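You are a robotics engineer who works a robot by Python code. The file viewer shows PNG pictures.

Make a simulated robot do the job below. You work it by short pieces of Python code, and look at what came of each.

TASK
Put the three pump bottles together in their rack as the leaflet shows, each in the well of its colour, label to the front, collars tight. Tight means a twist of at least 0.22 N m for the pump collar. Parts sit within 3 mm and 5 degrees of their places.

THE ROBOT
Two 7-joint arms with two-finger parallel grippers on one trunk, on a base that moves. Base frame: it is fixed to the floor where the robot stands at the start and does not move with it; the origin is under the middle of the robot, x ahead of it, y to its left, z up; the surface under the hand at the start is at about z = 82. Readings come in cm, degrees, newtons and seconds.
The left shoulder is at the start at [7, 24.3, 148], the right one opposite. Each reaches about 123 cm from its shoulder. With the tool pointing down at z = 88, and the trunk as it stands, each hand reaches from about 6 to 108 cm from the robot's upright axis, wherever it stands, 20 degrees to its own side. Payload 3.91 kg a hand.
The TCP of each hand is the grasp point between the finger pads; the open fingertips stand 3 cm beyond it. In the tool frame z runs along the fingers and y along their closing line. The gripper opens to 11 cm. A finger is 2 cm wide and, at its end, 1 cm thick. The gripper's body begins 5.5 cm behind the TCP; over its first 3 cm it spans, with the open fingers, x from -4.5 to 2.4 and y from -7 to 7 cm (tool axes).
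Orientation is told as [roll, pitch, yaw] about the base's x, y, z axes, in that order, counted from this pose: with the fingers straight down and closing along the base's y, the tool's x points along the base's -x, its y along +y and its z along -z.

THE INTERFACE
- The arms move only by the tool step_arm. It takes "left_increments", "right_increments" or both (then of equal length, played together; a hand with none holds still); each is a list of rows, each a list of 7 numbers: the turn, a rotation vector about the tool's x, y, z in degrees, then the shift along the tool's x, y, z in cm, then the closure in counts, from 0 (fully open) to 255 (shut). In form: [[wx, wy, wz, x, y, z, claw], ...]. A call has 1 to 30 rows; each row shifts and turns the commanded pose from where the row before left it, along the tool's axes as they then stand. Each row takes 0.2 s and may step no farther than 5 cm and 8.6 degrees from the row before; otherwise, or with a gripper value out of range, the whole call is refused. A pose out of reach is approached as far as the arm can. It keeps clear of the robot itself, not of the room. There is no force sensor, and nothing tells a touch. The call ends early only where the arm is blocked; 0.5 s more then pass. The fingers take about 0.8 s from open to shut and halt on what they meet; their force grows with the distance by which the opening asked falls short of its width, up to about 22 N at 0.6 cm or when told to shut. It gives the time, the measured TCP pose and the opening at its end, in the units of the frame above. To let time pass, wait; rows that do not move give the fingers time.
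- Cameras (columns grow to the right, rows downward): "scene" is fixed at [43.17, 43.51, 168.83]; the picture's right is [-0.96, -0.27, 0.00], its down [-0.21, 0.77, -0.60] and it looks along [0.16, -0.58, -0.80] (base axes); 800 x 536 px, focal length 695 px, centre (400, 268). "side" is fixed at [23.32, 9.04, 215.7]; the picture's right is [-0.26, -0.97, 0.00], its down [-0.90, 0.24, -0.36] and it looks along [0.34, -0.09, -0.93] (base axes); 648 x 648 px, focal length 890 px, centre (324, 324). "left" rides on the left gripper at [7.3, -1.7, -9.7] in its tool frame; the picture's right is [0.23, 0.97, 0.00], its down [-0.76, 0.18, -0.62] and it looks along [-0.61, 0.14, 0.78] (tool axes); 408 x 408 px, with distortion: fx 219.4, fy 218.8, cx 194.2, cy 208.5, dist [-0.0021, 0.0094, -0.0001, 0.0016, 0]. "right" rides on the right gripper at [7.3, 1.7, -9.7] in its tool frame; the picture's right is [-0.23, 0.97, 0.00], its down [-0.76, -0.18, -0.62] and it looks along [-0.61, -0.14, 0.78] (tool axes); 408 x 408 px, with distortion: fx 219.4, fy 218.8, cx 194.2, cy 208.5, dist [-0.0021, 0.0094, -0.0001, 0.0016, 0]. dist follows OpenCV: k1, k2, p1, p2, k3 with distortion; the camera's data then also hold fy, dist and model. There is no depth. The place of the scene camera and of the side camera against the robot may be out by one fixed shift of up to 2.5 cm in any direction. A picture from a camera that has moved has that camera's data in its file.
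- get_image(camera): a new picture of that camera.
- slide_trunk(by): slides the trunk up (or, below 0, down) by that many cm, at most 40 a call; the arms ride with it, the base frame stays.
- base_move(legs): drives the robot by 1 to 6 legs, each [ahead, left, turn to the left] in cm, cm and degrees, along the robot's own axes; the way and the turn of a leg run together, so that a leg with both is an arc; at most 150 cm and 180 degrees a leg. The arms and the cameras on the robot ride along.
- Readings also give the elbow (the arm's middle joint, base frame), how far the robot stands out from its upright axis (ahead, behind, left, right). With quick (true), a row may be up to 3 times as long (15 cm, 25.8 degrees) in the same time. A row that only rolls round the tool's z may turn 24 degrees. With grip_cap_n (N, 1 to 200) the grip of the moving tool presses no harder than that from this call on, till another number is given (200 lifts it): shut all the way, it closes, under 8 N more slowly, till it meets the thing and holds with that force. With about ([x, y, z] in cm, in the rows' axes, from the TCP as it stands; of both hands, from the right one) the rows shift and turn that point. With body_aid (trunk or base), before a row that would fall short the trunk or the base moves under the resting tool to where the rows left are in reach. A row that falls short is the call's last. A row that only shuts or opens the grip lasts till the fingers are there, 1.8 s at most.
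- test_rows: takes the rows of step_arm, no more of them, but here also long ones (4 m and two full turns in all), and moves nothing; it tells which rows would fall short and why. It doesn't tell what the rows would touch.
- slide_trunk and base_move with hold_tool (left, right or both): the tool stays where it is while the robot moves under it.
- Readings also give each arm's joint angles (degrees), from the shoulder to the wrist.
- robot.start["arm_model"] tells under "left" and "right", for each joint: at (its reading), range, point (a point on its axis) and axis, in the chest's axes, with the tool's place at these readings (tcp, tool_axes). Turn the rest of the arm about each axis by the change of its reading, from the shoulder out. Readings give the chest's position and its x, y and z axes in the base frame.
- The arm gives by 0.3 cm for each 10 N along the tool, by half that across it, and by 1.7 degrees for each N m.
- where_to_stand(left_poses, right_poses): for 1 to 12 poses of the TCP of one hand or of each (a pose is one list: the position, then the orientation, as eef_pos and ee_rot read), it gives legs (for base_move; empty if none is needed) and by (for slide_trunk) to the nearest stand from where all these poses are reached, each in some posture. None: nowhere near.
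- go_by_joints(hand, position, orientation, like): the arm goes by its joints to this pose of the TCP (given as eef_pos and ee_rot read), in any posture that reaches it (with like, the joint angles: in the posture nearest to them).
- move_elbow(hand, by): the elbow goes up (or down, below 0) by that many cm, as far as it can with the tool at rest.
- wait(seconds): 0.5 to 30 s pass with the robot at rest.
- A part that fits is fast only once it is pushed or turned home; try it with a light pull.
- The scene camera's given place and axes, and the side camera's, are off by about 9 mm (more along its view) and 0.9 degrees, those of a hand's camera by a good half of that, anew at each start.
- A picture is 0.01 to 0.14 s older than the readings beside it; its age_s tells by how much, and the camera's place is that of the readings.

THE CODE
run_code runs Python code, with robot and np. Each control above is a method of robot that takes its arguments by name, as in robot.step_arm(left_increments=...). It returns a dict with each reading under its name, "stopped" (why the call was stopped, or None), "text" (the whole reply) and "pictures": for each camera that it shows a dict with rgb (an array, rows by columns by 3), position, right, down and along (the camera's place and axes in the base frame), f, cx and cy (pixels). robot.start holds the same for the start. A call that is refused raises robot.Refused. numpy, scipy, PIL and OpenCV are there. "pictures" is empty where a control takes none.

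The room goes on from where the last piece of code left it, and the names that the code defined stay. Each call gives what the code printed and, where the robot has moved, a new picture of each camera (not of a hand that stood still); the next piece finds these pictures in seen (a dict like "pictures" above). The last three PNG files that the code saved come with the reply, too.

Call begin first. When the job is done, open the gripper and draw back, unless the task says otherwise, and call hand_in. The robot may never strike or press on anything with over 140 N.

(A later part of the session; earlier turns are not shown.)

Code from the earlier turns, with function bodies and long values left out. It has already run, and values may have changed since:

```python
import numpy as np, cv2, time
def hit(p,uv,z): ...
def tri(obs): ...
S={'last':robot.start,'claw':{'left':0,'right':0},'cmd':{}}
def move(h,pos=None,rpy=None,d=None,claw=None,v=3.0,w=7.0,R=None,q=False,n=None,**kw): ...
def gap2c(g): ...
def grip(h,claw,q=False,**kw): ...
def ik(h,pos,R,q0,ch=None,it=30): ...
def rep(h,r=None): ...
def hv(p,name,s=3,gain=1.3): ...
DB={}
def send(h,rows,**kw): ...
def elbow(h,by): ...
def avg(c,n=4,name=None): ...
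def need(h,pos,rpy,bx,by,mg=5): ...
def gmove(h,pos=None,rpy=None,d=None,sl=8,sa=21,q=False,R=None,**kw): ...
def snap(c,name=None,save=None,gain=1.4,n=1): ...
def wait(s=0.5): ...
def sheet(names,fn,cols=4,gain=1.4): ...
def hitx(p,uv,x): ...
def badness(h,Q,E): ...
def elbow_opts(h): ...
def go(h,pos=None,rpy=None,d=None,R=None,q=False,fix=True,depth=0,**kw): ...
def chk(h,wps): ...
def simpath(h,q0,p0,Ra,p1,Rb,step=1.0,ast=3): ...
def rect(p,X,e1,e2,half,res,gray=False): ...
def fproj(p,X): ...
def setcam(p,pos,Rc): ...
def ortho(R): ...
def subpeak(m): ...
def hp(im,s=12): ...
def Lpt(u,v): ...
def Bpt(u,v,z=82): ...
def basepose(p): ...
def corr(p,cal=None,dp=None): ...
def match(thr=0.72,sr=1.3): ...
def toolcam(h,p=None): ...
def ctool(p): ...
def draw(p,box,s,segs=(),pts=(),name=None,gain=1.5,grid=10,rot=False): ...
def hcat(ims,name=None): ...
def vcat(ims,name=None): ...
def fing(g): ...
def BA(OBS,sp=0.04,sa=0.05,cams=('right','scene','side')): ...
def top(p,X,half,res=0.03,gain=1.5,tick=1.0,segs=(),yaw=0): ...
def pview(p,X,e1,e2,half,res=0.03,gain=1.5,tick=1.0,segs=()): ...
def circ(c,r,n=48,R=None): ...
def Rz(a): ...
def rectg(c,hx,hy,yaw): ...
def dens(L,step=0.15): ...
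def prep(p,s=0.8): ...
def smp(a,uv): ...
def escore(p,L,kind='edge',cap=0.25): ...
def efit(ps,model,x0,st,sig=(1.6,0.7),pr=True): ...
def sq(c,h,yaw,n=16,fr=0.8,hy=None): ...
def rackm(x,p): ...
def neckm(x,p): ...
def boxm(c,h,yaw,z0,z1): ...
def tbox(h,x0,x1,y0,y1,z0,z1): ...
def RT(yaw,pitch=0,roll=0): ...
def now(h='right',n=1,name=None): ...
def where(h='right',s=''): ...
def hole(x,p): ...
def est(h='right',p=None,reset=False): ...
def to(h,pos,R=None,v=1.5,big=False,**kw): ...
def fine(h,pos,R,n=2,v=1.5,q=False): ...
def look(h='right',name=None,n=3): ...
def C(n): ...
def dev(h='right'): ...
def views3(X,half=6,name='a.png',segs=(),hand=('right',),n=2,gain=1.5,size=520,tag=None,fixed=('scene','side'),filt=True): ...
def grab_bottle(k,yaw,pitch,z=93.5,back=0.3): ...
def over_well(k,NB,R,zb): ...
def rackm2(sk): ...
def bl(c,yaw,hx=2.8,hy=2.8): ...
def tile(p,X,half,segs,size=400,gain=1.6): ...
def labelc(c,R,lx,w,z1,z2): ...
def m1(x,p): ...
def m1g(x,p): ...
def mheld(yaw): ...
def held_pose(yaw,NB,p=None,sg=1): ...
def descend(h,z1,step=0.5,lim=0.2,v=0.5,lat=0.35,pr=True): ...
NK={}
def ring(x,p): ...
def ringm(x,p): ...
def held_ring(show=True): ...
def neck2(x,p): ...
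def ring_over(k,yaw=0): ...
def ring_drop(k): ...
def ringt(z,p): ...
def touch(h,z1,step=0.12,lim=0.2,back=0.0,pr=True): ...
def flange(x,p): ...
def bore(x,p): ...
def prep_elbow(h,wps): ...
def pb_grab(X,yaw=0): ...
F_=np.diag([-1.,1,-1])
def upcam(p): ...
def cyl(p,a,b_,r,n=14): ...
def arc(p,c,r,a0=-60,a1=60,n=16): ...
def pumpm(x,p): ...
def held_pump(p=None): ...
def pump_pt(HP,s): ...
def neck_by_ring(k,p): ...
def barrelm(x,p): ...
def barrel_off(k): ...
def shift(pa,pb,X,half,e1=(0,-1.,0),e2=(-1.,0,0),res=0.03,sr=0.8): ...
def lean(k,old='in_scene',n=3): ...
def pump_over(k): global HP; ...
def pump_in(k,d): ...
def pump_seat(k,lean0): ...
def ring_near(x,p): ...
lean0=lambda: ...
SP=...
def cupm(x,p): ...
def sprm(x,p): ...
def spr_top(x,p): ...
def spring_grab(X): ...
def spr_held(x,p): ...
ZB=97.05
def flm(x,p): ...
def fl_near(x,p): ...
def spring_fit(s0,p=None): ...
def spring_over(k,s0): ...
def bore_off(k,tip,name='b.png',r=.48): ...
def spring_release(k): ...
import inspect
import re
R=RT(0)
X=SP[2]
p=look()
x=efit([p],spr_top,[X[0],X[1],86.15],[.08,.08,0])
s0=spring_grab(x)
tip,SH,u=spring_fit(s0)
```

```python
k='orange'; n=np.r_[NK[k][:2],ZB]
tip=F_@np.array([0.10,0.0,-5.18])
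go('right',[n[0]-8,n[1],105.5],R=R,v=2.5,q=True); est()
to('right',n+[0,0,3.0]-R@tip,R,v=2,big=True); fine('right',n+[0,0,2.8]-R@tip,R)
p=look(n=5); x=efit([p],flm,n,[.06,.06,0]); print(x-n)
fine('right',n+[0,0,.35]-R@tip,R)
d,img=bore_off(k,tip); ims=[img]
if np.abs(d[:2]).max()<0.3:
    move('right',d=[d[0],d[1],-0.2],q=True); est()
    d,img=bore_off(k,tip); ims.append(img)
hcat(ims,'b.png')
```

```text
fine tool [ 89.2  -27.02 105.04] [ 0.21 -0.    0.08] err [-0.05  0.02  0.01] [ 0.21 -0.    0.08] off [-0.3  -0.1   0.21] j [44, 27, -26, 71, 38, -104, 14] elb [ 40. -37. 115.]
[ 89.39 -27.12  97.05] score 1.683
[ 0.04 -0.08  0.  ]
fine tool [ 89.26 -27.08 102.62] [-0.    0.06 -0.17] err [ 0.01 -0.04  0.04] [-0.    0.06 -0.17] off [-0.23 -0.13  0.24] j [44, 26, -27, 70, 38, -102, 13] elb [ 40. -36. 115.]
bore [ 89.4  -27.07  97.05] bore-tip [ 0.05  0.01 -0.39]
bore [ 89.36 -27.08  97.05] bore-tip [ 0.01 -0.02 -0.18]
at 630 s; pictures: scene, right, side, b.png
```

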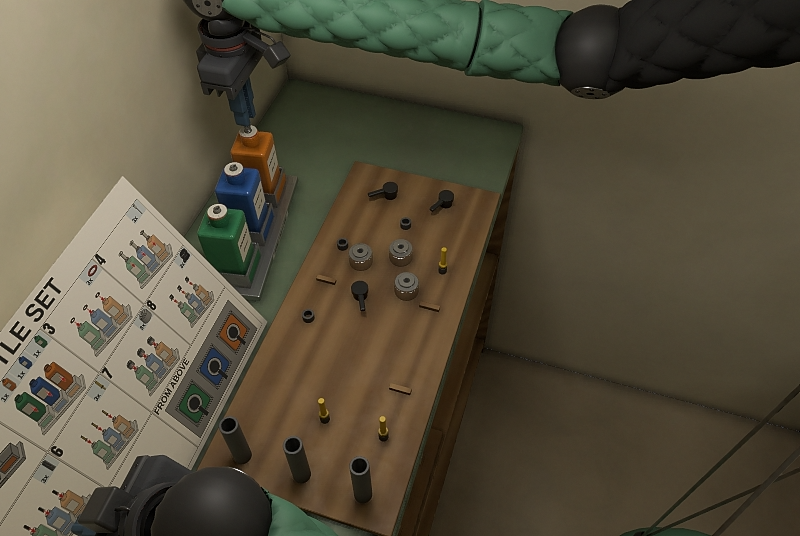

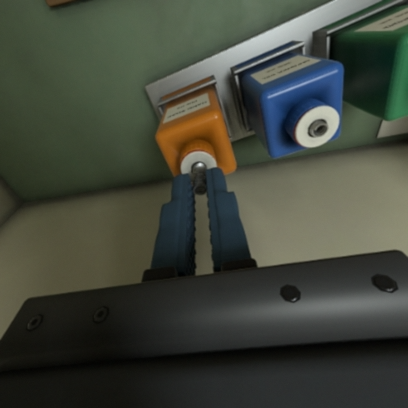

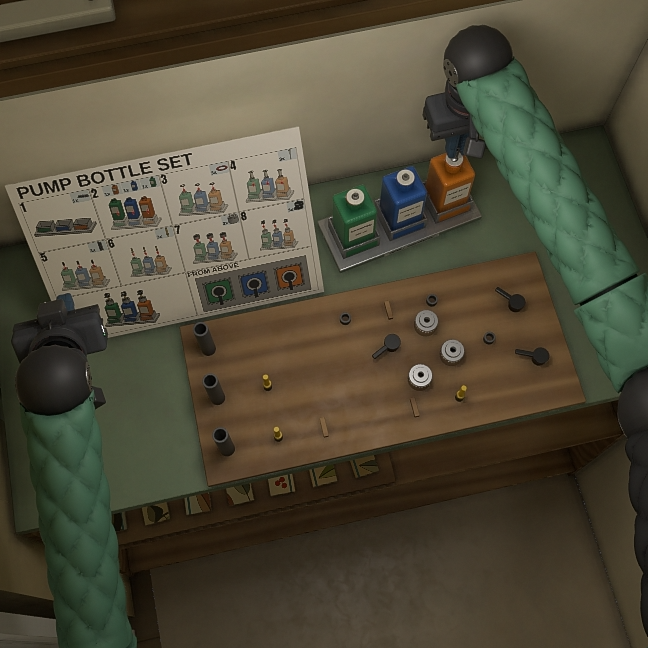

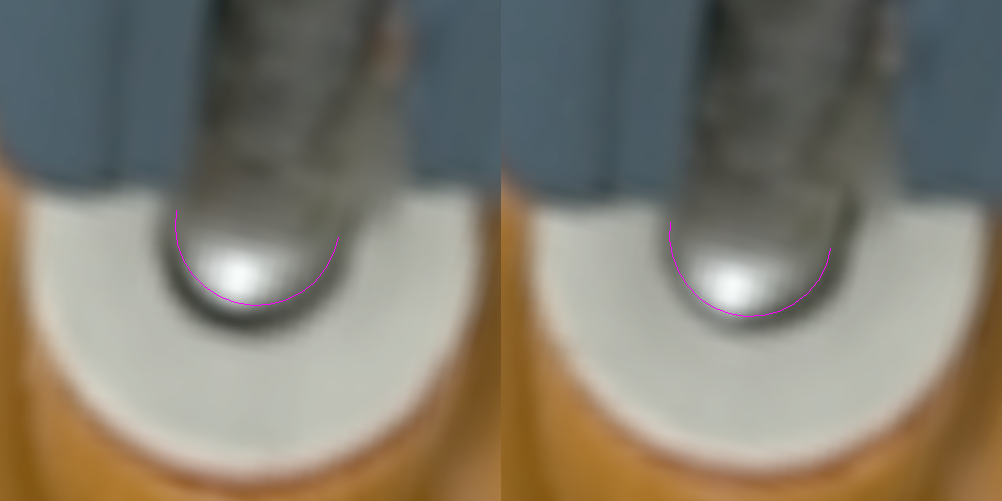

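```python
move('right',d=[d[0]+0.01,d[1]-0.02,-0.15],q=True); est()
z=touch('right',101.5,step=0.15,lim=0.22)
p=look(n=5); hcat([top(p,n,1.5,0.006,tick=0)],'b.png')
if z is None:
    move('right',d=[0.05,0,-0.15],q=True); est()
    z=touch('right',100.35,step=0.15,lim=0.22)
    if z is None or z<100.9: spring_release(k)
```

```text
no stall [102.12 101.95 101.81 101.59 101.59 101.29]
  no stall [101.04 100.86 100.78 100.69 100.43 100.39]
at 643 s; pictures: scene, right, side, b.png, a.png
```

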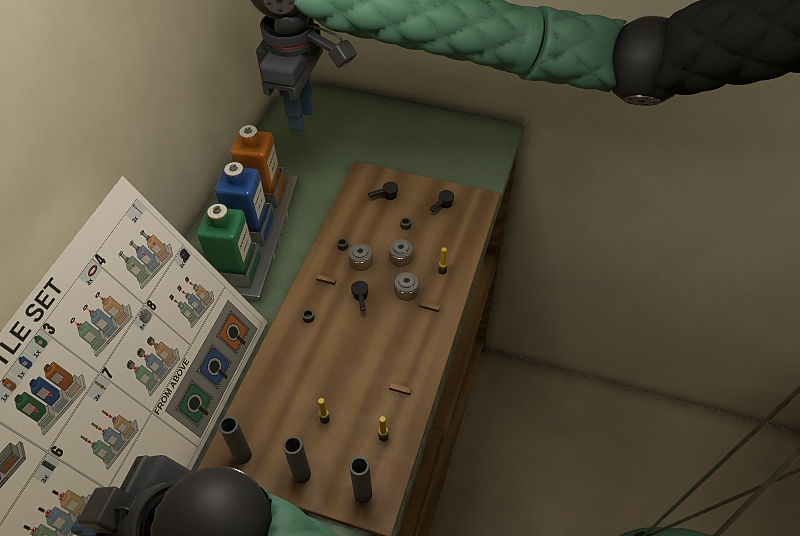

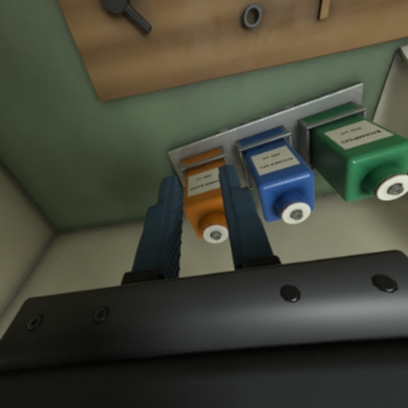

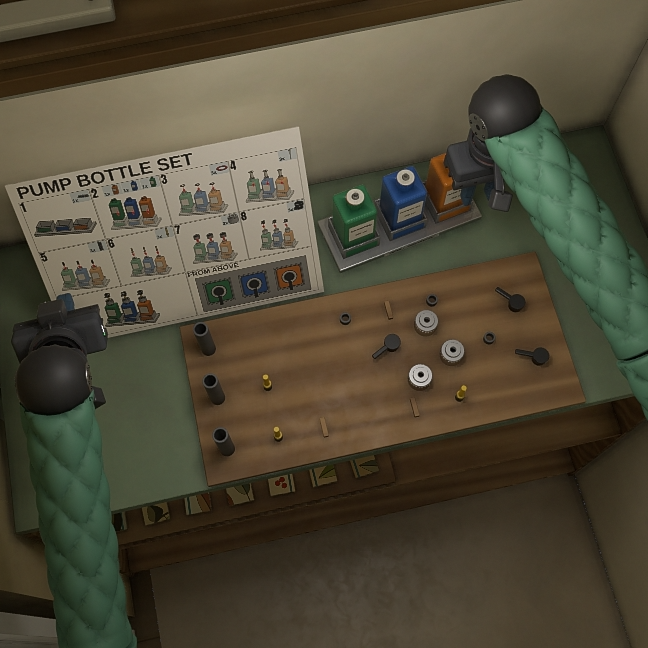

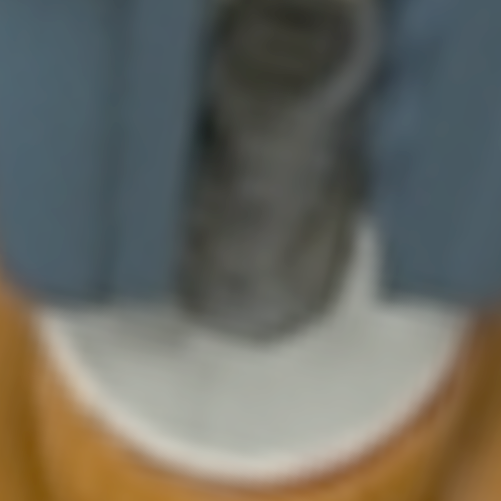

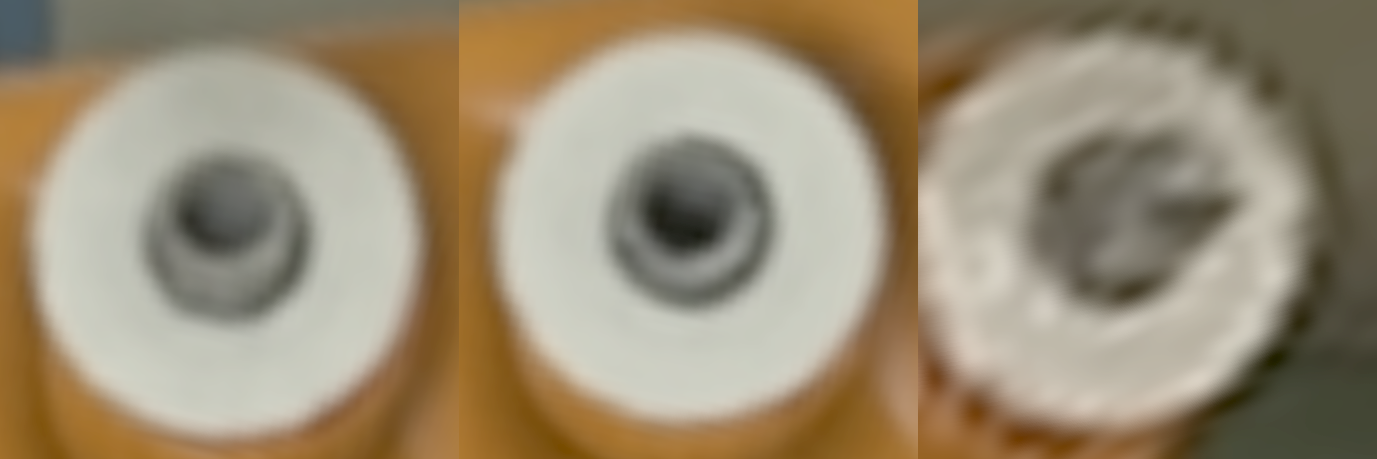

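```python
ps=C(snap('scene','sc_p',n=6)); pd=C(snap('side','sd_p',n=6))
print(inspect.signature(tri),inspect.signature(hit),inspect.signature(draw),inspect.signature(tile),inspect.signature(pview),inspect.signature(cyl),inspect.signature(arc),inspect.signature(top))
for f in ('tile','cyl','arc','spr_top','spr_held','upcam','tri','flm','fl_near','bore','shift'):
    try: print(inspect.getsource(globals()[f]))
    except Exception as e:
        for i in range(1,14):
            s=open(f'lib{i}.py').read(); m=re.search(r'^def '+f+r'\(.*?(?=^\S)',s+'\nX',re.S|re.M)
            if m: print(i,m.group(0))
ims=[]
for (u,v) in [(321,408),(382,427),(443,259)]: ims.append(draw(ps,(u-20,v-20,u+20,v+20),10,[],gain=1.5,grid=5))
ims2=[]
for (u,v) in [(266,381),(278,433),(462,392)]: ims2.append(draw(pd,(u-20,v-20,u+20,v+20),10,[],gain=1.5,grid=5))
vcat([hcat(ims),hcat(ims2)],'a.png')
```

```text
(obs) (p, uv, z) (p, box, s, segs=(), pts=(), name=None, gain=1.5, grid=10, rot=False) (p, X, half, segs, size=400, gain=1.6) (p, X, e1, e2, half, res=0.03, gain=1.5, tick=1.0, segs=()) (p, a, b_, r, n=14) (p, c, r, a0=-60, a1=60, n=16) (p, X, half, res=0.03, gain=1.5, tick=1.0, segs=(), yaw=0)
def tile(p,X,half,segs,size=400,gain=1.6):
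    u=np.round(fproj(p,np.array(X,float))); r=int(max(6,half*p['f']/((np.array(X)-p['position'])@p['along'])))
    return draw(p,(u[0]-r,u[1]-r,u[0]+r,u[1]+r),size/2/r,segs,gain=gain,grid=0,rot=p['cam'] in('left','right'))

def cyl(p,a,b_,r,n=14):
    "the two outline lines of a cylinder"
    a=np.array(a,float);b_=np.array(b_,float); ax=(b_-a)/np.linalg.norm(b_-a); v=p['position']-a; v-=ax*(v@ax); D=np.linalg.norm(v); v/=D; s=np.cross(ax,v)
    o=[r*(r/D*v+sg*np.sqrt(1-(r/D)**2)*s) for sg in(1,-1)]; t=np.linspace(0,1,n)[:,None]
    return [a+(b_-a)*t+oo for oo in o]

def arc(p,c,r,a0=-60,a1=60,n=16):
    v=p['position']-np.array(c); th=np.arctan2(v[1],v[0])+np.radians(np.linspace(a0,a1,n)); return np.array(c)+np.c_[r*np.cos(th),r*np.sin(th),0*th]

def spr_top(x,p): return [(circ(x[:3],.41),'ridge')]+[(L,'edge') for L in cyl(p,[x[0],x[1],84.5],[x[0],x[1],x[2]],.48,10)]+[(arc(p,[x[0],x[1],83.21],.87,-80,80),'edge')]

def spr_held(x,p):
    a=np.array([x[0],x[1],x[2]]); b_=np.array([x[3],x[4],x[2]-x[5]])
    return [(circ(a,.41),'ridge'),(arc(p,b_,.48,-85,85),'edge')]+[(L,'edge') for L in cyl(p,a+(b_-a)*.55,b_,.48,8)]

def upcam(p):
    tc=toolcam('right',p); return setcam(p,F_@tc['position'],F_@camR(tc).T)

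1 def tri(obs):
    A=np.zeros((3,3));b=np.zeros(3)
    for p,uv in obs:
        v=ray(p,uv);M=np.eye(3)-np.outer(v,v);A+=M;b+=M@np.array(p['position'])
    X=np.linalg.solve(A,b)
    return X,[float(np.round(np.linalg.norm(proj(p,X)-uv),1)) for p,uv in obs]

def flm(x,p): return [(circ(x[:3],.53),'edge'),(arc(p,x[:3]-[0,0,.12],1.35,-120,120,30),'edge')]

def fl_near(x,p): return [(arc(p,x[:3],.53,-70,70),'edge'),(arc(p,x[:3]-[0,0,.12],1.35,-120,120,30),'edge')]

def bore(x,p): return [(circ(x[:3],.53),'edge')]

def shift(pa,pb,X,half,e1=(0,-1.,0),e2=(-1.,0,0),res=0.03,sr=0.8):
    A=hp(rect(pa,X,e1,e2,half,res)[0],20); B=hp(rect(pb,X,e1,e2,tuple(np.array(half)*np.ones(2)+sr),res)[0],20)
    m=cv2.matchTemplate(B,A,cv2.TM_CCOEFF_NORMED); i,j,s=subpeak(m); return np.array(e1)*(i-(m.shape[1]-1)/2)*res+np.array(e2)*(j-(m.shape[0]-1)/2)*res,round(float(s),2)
at 643 s; pictures: a.png
```

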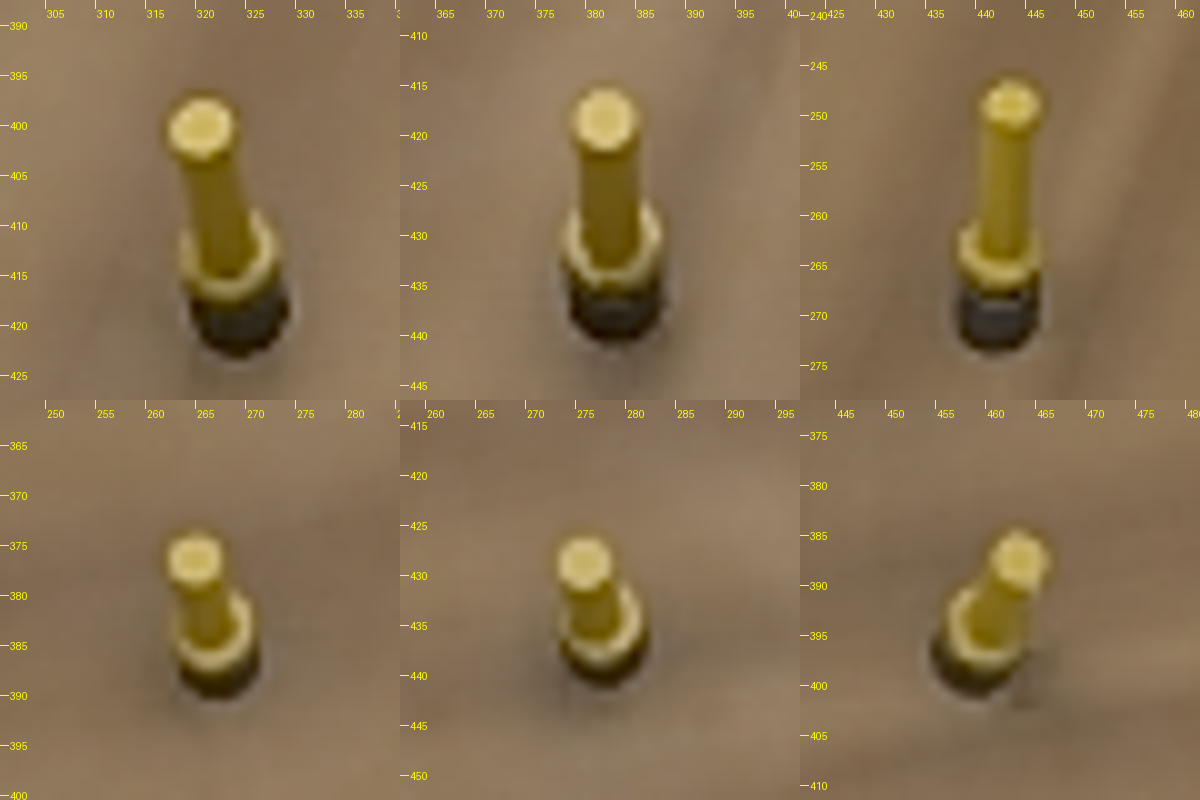

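```python
PI=[]
for a,b in [((320.6,400.2),(265.0,376.4)),((381.9,418.4),(275.9,428.8)),((443.4,249.0),(463.4,387.5))]:
    X,e=tri([(ps,np.array(a)),(pd,np.array(b))]); PI.append(X); print(X,e)
for X in PI:
    chk('right',[([X[0],X[1],93],[0,0,0]),([X[0],X[1],89.5],[0,0,0])])
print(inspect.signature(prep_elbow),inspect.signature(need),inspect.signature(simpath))
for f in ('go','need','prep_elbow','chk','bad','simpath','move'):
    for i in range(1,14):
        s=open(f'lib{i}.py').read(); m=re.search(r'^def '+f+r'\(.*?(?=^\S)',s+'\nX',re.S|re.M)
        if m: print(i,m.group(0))
```

```text
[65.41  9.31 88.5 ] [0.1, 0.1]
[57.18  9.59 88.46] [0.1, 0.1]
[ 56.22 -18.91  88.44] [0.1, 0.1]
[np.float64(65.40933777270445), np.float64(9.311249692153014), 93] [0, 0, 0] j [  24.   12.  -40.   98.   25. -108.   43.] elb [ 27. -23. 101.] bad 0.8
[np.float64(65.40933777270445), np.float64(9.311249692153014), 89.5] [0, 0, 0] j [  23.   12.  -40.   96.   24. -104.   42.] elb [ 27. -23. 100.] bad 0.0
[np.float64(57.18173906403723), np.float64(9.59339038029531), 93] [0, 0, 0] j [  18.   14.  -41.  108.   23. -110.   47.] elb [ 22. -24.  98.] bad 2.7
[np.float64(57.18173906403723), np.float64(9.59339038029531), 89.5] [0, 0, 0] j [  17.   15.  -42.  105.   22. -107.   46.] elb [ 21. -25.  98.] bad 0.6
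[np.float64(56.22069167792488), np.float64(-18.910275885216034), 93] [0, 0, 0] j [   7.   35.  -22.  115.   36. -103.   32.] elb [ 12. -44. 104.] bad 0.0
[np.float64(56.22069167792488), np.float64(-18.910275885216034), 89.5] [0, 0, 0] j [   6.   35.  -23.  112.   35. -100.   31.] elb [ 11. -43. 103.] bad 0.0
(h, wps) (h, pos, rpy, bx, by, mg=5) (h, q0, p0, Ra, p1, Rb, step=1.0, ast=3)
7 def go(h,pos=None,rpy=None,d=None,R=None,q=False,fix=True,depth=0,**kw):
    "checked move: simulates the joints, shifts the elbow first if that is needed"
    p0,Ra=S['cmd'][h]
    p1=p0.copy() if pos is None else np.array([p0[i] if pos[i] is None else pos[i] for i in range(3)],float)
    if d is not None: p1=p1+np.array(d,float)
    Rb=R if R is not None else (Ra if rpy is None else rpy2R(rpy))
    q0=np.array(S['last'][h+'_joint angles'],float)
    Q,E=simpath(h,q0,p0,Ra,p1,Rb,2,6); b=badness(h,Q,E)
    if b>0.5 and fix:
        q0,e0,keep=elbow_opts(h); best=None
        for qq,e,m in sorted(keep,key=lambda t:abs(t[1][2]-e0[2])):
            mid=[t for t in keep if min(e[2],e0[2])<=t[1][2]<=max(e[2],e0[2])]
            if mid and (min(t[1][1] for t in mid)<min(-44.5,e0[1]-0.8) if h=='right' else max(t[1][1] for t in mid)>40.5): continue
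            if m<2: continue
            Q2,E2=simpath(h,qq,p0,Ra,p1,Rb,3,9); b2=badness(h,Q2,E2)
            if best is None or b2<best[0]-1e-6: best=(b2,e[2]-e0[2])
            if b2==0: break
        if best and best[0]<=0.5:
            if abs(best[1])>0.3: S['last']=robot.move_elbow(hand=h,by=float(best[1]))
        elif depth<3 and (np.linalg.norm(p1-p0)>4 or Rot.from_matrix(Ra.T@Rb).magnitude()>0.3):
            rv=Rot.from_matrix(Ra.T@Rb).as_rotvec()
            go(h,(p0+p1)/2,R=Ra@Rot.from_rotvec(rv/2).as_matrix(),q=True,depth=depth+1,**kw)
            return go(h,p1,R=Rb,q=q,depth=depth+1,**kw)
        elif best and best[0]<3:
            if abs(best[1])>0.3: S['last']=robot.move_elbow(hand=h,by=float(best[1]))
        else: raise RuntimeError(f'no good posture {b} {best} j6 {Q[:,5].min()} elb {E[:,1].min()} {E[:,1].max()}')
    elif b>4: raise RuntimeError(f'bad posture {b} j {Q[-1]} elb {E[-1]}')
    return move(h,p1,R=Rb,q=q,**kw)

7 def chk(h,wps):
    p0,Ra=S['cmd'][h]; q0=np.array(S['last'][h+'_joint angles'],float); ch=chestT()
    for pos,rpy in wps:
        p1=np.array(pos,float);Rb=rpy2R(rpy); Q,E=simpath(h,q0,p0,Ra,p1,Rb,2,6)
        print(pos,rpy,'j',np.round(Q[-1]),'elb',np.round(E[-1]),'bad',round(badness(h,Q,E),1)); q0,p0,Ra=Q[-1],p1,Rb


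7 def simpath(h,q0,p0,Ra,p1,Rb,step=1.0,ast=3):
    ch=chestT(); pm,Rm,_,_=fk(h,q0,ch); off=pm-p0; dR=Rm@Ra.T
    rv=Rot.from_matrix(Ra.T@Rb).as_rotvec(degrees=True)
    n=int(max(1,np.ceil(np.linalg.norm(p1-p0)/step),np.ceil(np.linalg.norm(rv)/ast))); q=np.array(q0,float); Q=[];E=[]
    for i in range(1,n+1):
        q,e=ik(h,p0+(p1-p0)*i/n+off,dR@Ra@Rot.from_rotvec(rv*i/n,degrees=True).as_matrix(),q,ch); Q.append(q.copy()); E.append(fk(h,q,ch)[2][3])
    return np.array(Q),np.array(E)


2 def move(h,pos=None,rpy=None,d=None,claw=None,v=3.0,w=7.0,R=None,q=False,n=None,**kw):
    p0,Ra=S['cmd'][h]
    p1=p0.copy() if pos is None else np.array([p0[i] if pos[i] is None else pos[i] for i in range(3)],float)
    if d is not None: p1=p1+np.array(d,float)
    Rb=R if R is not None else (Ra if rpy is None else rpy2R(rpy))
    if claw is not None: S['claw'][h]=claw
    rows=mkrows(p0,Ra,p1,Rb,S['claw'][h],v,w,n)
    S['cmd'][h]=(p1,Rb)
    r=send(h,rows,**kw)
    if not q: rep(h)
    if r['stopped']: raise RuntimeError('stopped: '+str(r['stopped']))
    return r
at 643 s; pictures: none, as the robot has not moved
```

```python
X=PI[2]
go('right',[70,-20,98],[0,-5,0],v=3,q=True)
go('right',[X[0]-3.0,X[1],93.5],[0,-15,0],v=3); est(); pa=look(name='pi2a',n=5)
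go('right',[X[0],X[1],92.3],[0,0,0],v=2); est(); pb=look(name='pi2b',n=5)
hcat([tile(p,X-[0,0,2.6],3.6,[],size=640) for p in(pa,pb)],'a.png')
```

```text
t=647.3 right pos [ 52.92 -18.99  93.58] rot [  0.2 -15.2   0.2] gap 2.54 | err [-0.3  -0.08  0.08] [ 0.2 -0.2  0.3] | j [-2, 36, -18, 122, 26, -91, 32] elb [5, -44, 103]
t=649.1 right pos [ 55.97 -19.01  92.23] rot [0.3 0.  0.2] gap 2.54 | err [-0.25 -0.1  -0.07] [0.3 0.  0.2] | j [6, 33, -21, 113, 34, -104, 30] elb [12, -42, 103]
at 649 s; pictures: scene, right, side, a.png
```

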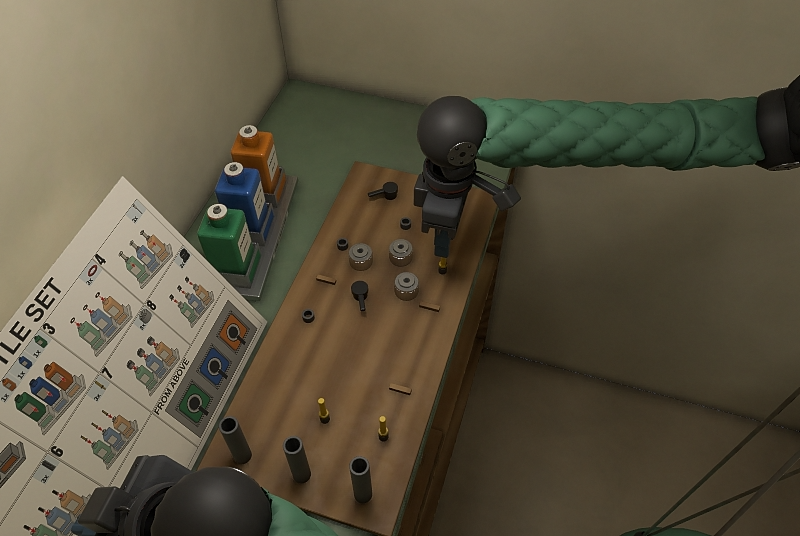

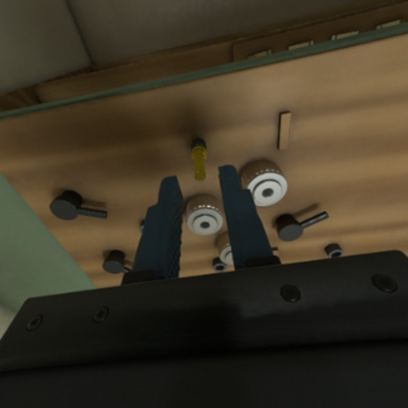

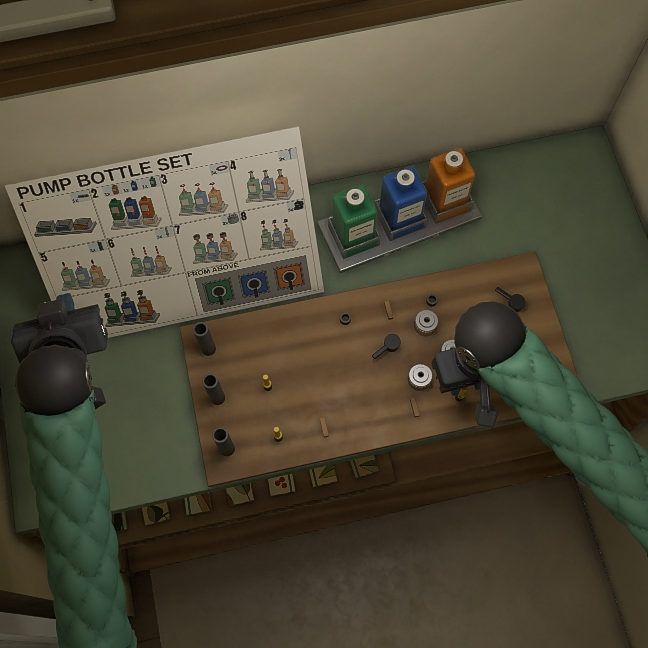

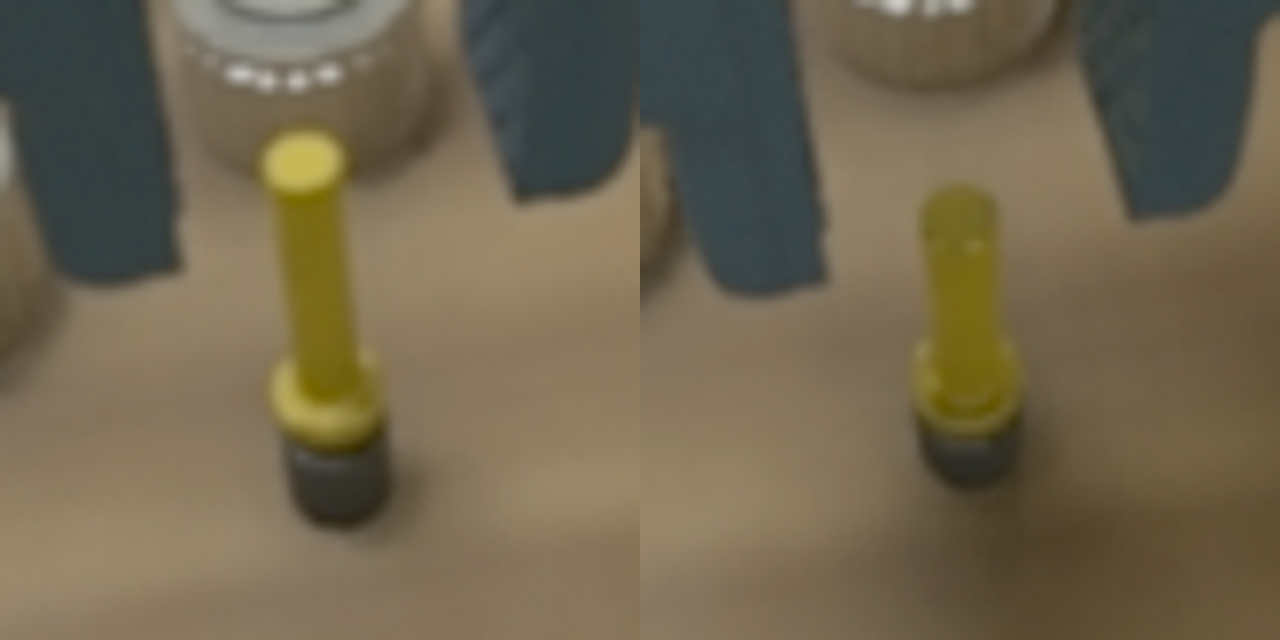

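```python
def pis(x,p):
    a=np.array(x[:3]); b=np.array([x[3],x[4],x[5]]); rs,rd=x[6],x[7]
    return [(circ(a,rs,24),'edge'),(arc(p,b,rd,-125,125,24),'edge')]+[(L,'edge') for L in cyl(p,a+(b-a)*.12,a+(b-a)*.8,rs,12)]+[(arc(p,[x[8],x[9],83.1],x[10],-80,80),'edge')]
x0=[X[0],X[1],88.45,X[0],X[1],85.1,.42,.65,X[0],X[1],.65]
xp=efit([pa,pb],pis,x0,[.06,.06,.1,.06,.06,.1,.03,.03,.06,.06,.03])
xp=efit([pa,pb,ps,pd],pis,xp,[.06,.06,.1,.06,.06,.1,.03,.03,.06,.06,.03])
hcat([tile(p,X-[0,0,2.6],3.6,[L for L,_ in pis(xp,p)],size=450) for p in(pa,pb,ps,pd)],'a.png')
```

```text
[ 55.82 -18.95  88.58  56.26 -18.99  84.72   0.36   0.4   55.89 -18.94   0.59] score 2.826
[ 56.2  -18.99  88.22  56.15 -18.99  84.44   0.36   0.51  56.12 -18.95   0.67] score 2.918
at 649 s; pictures: a.png
```

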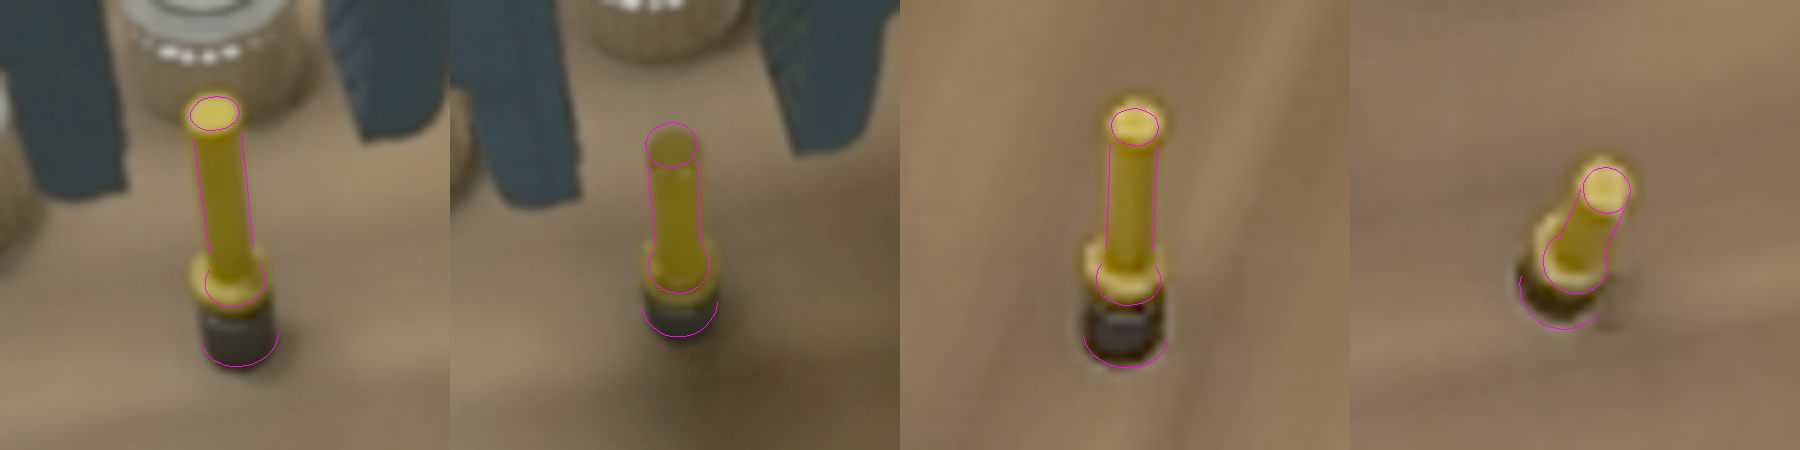

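```python
go('right',[X[0]+3,X[1]+7,92.3],[0,0,0],v=2); est(); pc=look(name='pi2c',n=5)
go('right',[X[0]+3,X[1]-6,92.3],[0,0,0],v=2); est(); pe=look(name='pi2e',n=5)
def yel(p):
    f=p['rgb'].astype(float)+6; y=np.clip((1-f[...,2]/f[...,1]-0.22)/0.6,0,1)*np.clip((f[...,1]-12)/25,0,1)
    q=dict(p); q['rgb']=np.repeat((40*np.exp(y*1.6)-20)[...,None],3,2).astype(np.uint8); return q
def pis(x,p):
    a=np.array(x[:3]); b=np.array([x[3],x[4],x[5]]); rs,rd,th=x[6],x[7],x[8]
    return [(arc(p,a,rs,90,270,14),'edge'),(arc(p,b-[0,0,th],rd,-90,90,18),'edge'),(arc(p,b,rd,90,125,5),'edge'),(arc(p,b,rd,-125,-90,5),'edge')]+[(L,'edge') for L in cyl(p,a,a+(b-a)*.7,rs,14)]
x0=[56.1,-18.98,88.35,56.1,-18.98,84.75,.39,.65,.2]
P4=[pa,pb,pc,pe]
xp=efit([yel(p) for p in P4],pis,x0,[.06,.06,.1,.06,.06,.1,.03,.03,.05])
vcat([hcat([tile(f(p),X-[0,0,2.6],3.6,[L for L,_ in pis(xp,p)],size=450) for p in P4]) for f in(lambda p:p,yel)],'a.png')
```

```text
t=650.5 right pos [ 59.   -12.22  92.33] rot [0.3 0.  0.2] gap 2.54 | err [-0.22 -0.31  0.03] [0.3 0.  0.2] | j [11, 28, -26, 110, 31, -106, 33] elb [16, -37, 101]
t=653.1 right pos [ 58.88 -24.85  92.49] rot [0.4 0.  0.1] gap 2.54 | err [-0.34  0.06  0.19] [0.4 0.  0.1] | j [6, 34, -15, 109, 35, -103, 23] elb [12, -42, 103]
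[ 55.96 -18.98  88.22  55.96 -18.95  85.82   0.4    0.41   1.75] score 4.401
at 653 s; pictures: scene, right, side, a.png
```

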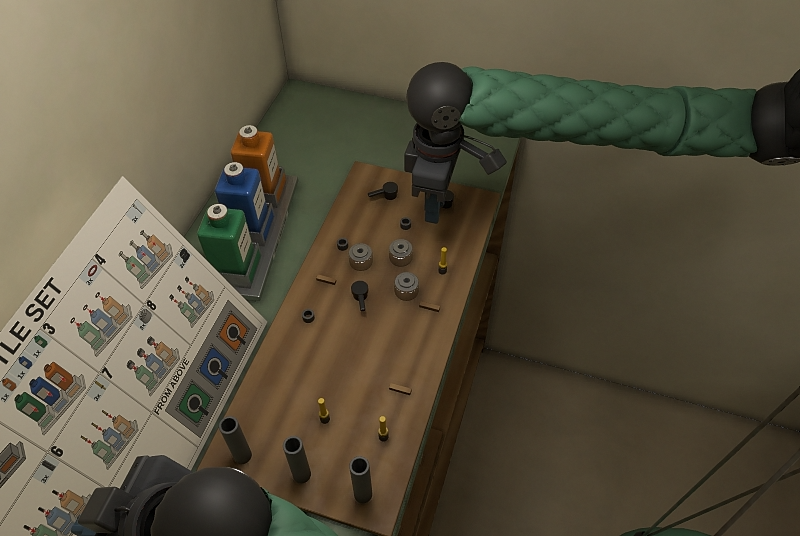

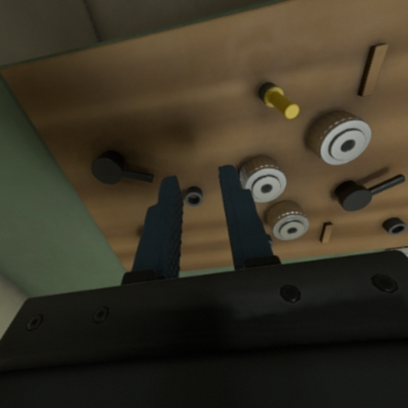

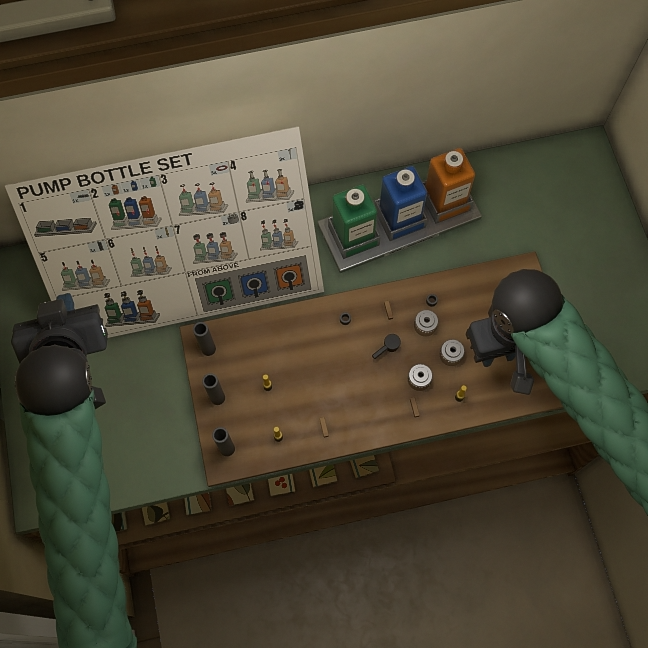

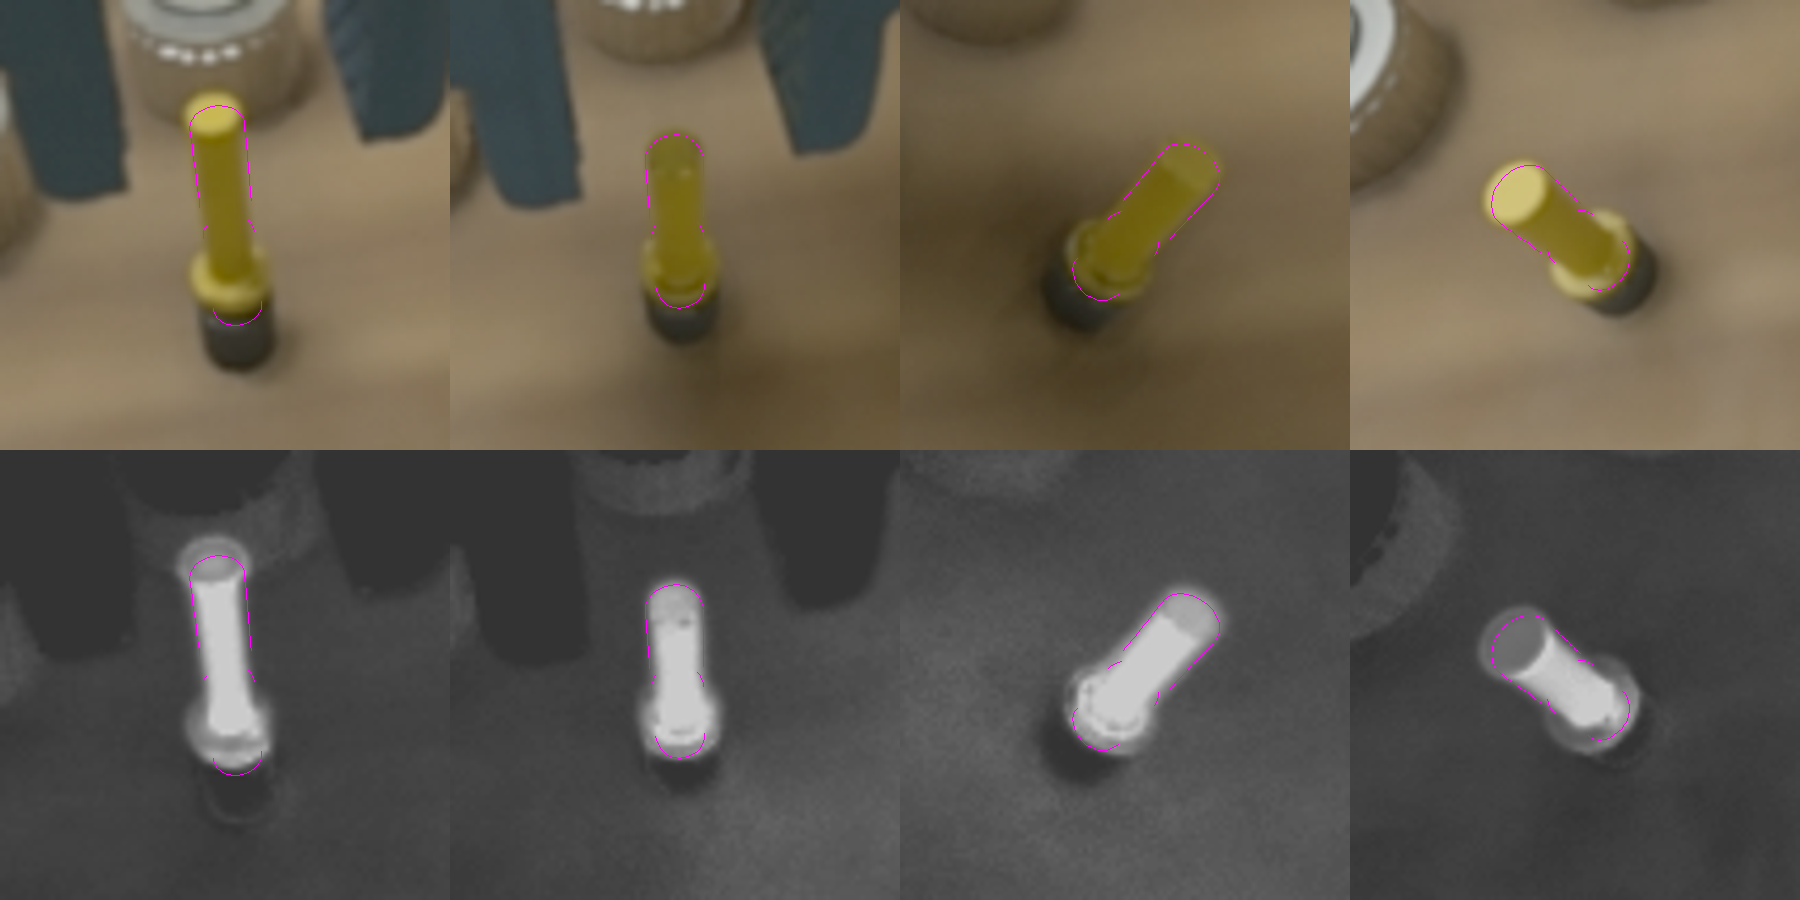

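```python
def pisv(x,p):
    a=np.array(x[:3]); b=np.array([x[0]+x[6],x[1]+x[7],x[3]]); rs,rd=x[4],x[5]
    return [(circ(a,rs+.02,24),'edge'),(arc(p,b,rd,-130,130,26),'edge')]+[(L,'edge') for L in cyl(p,a+(b-a)*.1,a+(b-a)*.7,rs,14)]
xv=np.array([55.96,-18.97,88.4,84.7,.39,.67,0,0])
xv=efit(P4+[yel(p) for p in P4],pisv,xv,[.04,.04,.06,.06,0,0,0,0],sig=(1.0,.7))
xv=efit(P4+[yel(p) for p in P4],pisv,xv,[.03,.03,.04,.04,.02,.02,.03,.03],sig=(.7,))
hcat([tile(p,X-[0,0,2.6],3.6,[L for L,_ in pisv(xv,p)],size=450) for p in P4],'a.png')
```

```text
[ 55.96 -18.96  88.42  84.64   0.39   0.67   0.     0.  ] score 2.381
[ 55.96 -18.97  88.42  84.61   0.37   0.66   0.01   0.02] score 2.403
at 653 s; pictures: a.png
```

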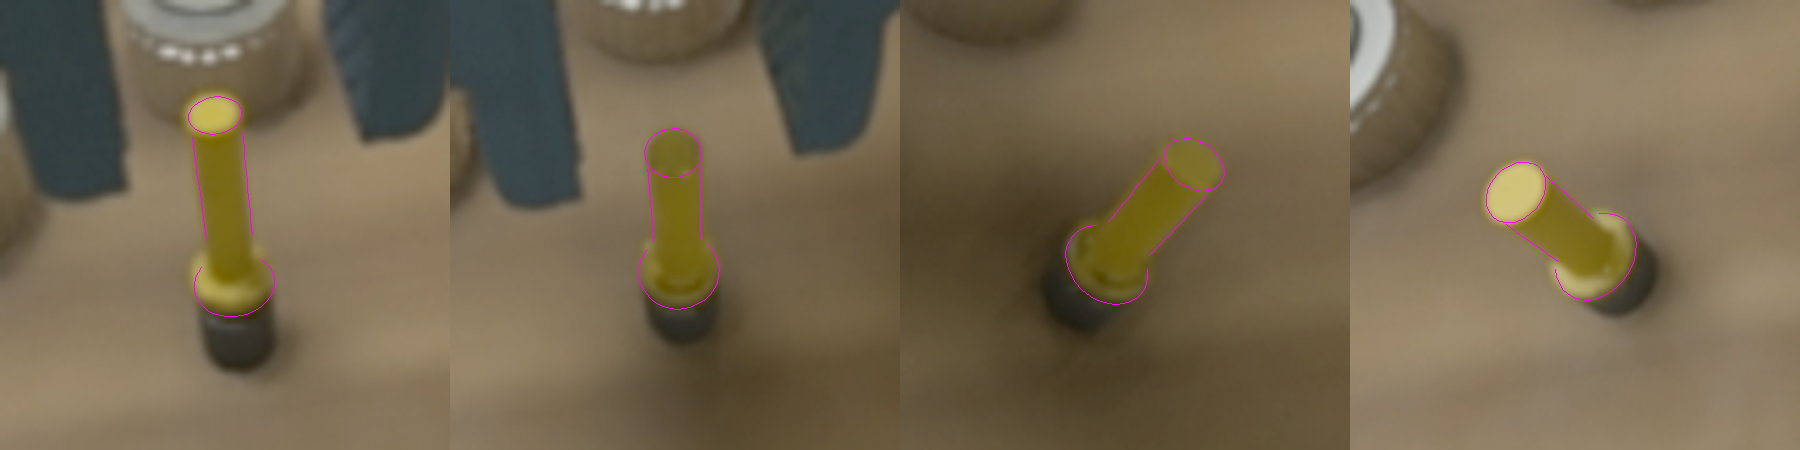

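```python
def pis_w(p,x0,pr=True):
    x=np.array([x0[0],x0[1],88.42,84.62,.38,.66,0,0])
    return efit([p,yel(p)],pisv,x,[.05,.05,0,0,0,0,0,0],sig=(1.3,.7),pr=pr)[:3]
def pis_grab(X,R=RT(0)):
    grip('right',gap2c(2.6),q=True)
    fine('right',[X[0],X[1],92.2],R); x=pis_w(look(),X)
    fine('right',[x[0],x[1],89.4],R); p=look(n=5); x2=pis_w(p,x)
    t,Rt=p['tool']
    if np.abs(x2-t)[:2].max()>0.07: fine('right',[*((2*x2+x)/3)[:2],89.4],R); p=look(n=5); x2=pis_w(p,x)
    t,Rt=p['tool']; s=F_@Rt.T@(x2-t); print('top in tool frame before',s)
    a0=tile(p,x2-[0,0,2.6],3.6,[L for L,_ in pisv(np.r_[x2,84.62,.38,.66,0,0],p)],size=500)
    grip('right',255,grip_cap_n=12); wait(.5); print('gap',S['last']['right_finger_gap'],dev())
    a1=tile(look(n=5),x2-[0,0,2.6],3.6,[L for L,_ in pisv(np.r_[x2,84.62,.38,.66,0,0],p)],size=500)
    move('right',d=[0,0,.6],v=.3,q=True); move('right',d=[0,0,1.2],v=.7,q=True); print(dev()); move('right',d=[0,0,3],v=1.5,q=True); est()
    u=upcam(snap('right',n=6))
    hcat([a0,a1,tile(u,[0,0,-3.6],3.6,[],size=500)],'a.png')
    return s
go('right',[55.96,-18.97,92.4],[0,0,0],v=2,q=True); est()
s0=pis_grab(np.array([55.96,-18.97,88.42]))
```

```text
fine tool [ 55.93 -18.94  92.22] [-0.09 -0.07  0.01] err [-0.03  0.03  0.02] [-0.09 -0.07  0.01] off [-0.26 -0.18  0.1 ] j [5, 31, -18, 113, 32, -105, 28] elb [ 11. -40. 102.]
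[ 55.88 -19.05  88.42  84.62   0.38   0.66   0.     0.  ] score 2.553
fine tool [ 55.88 -19.07  89.43] [-0.07 -0.08  0.07] err [-0.   -0.02  0.03] [-0.07 -0.08  0.07] off [-0.29 -0.13  0.22] j [4, 30, -19, 111, 30, -102, 27] elb [ 10. -40. 101.]
[ 55.86 -19.02  88.42  84.62   0.38   0.66   0.     0.  ] score 2.773
top in tool frame before [-0.02  0.05 -1.01]
t=658.4 right pos [ 55.89 -19.09  89.46] rot [0.2 0.1 0.1] gap 0.69 | err [-0.27 -0.16  0.25] [ 0.4 -0.   0.2] | j [4, 30, -19, 111, 31, -103, 26] elb [10, -40, 101]
gap 0.69 (array([ 0.02, -0.01,  0.05]), array([0.17, 0.17, 0.06]))
(array([ 0.01, -0.04,  0.02]), array([0.16, 0.1 , 0.08]))
at 661 s; pictures: scene, right, side, a.png
```

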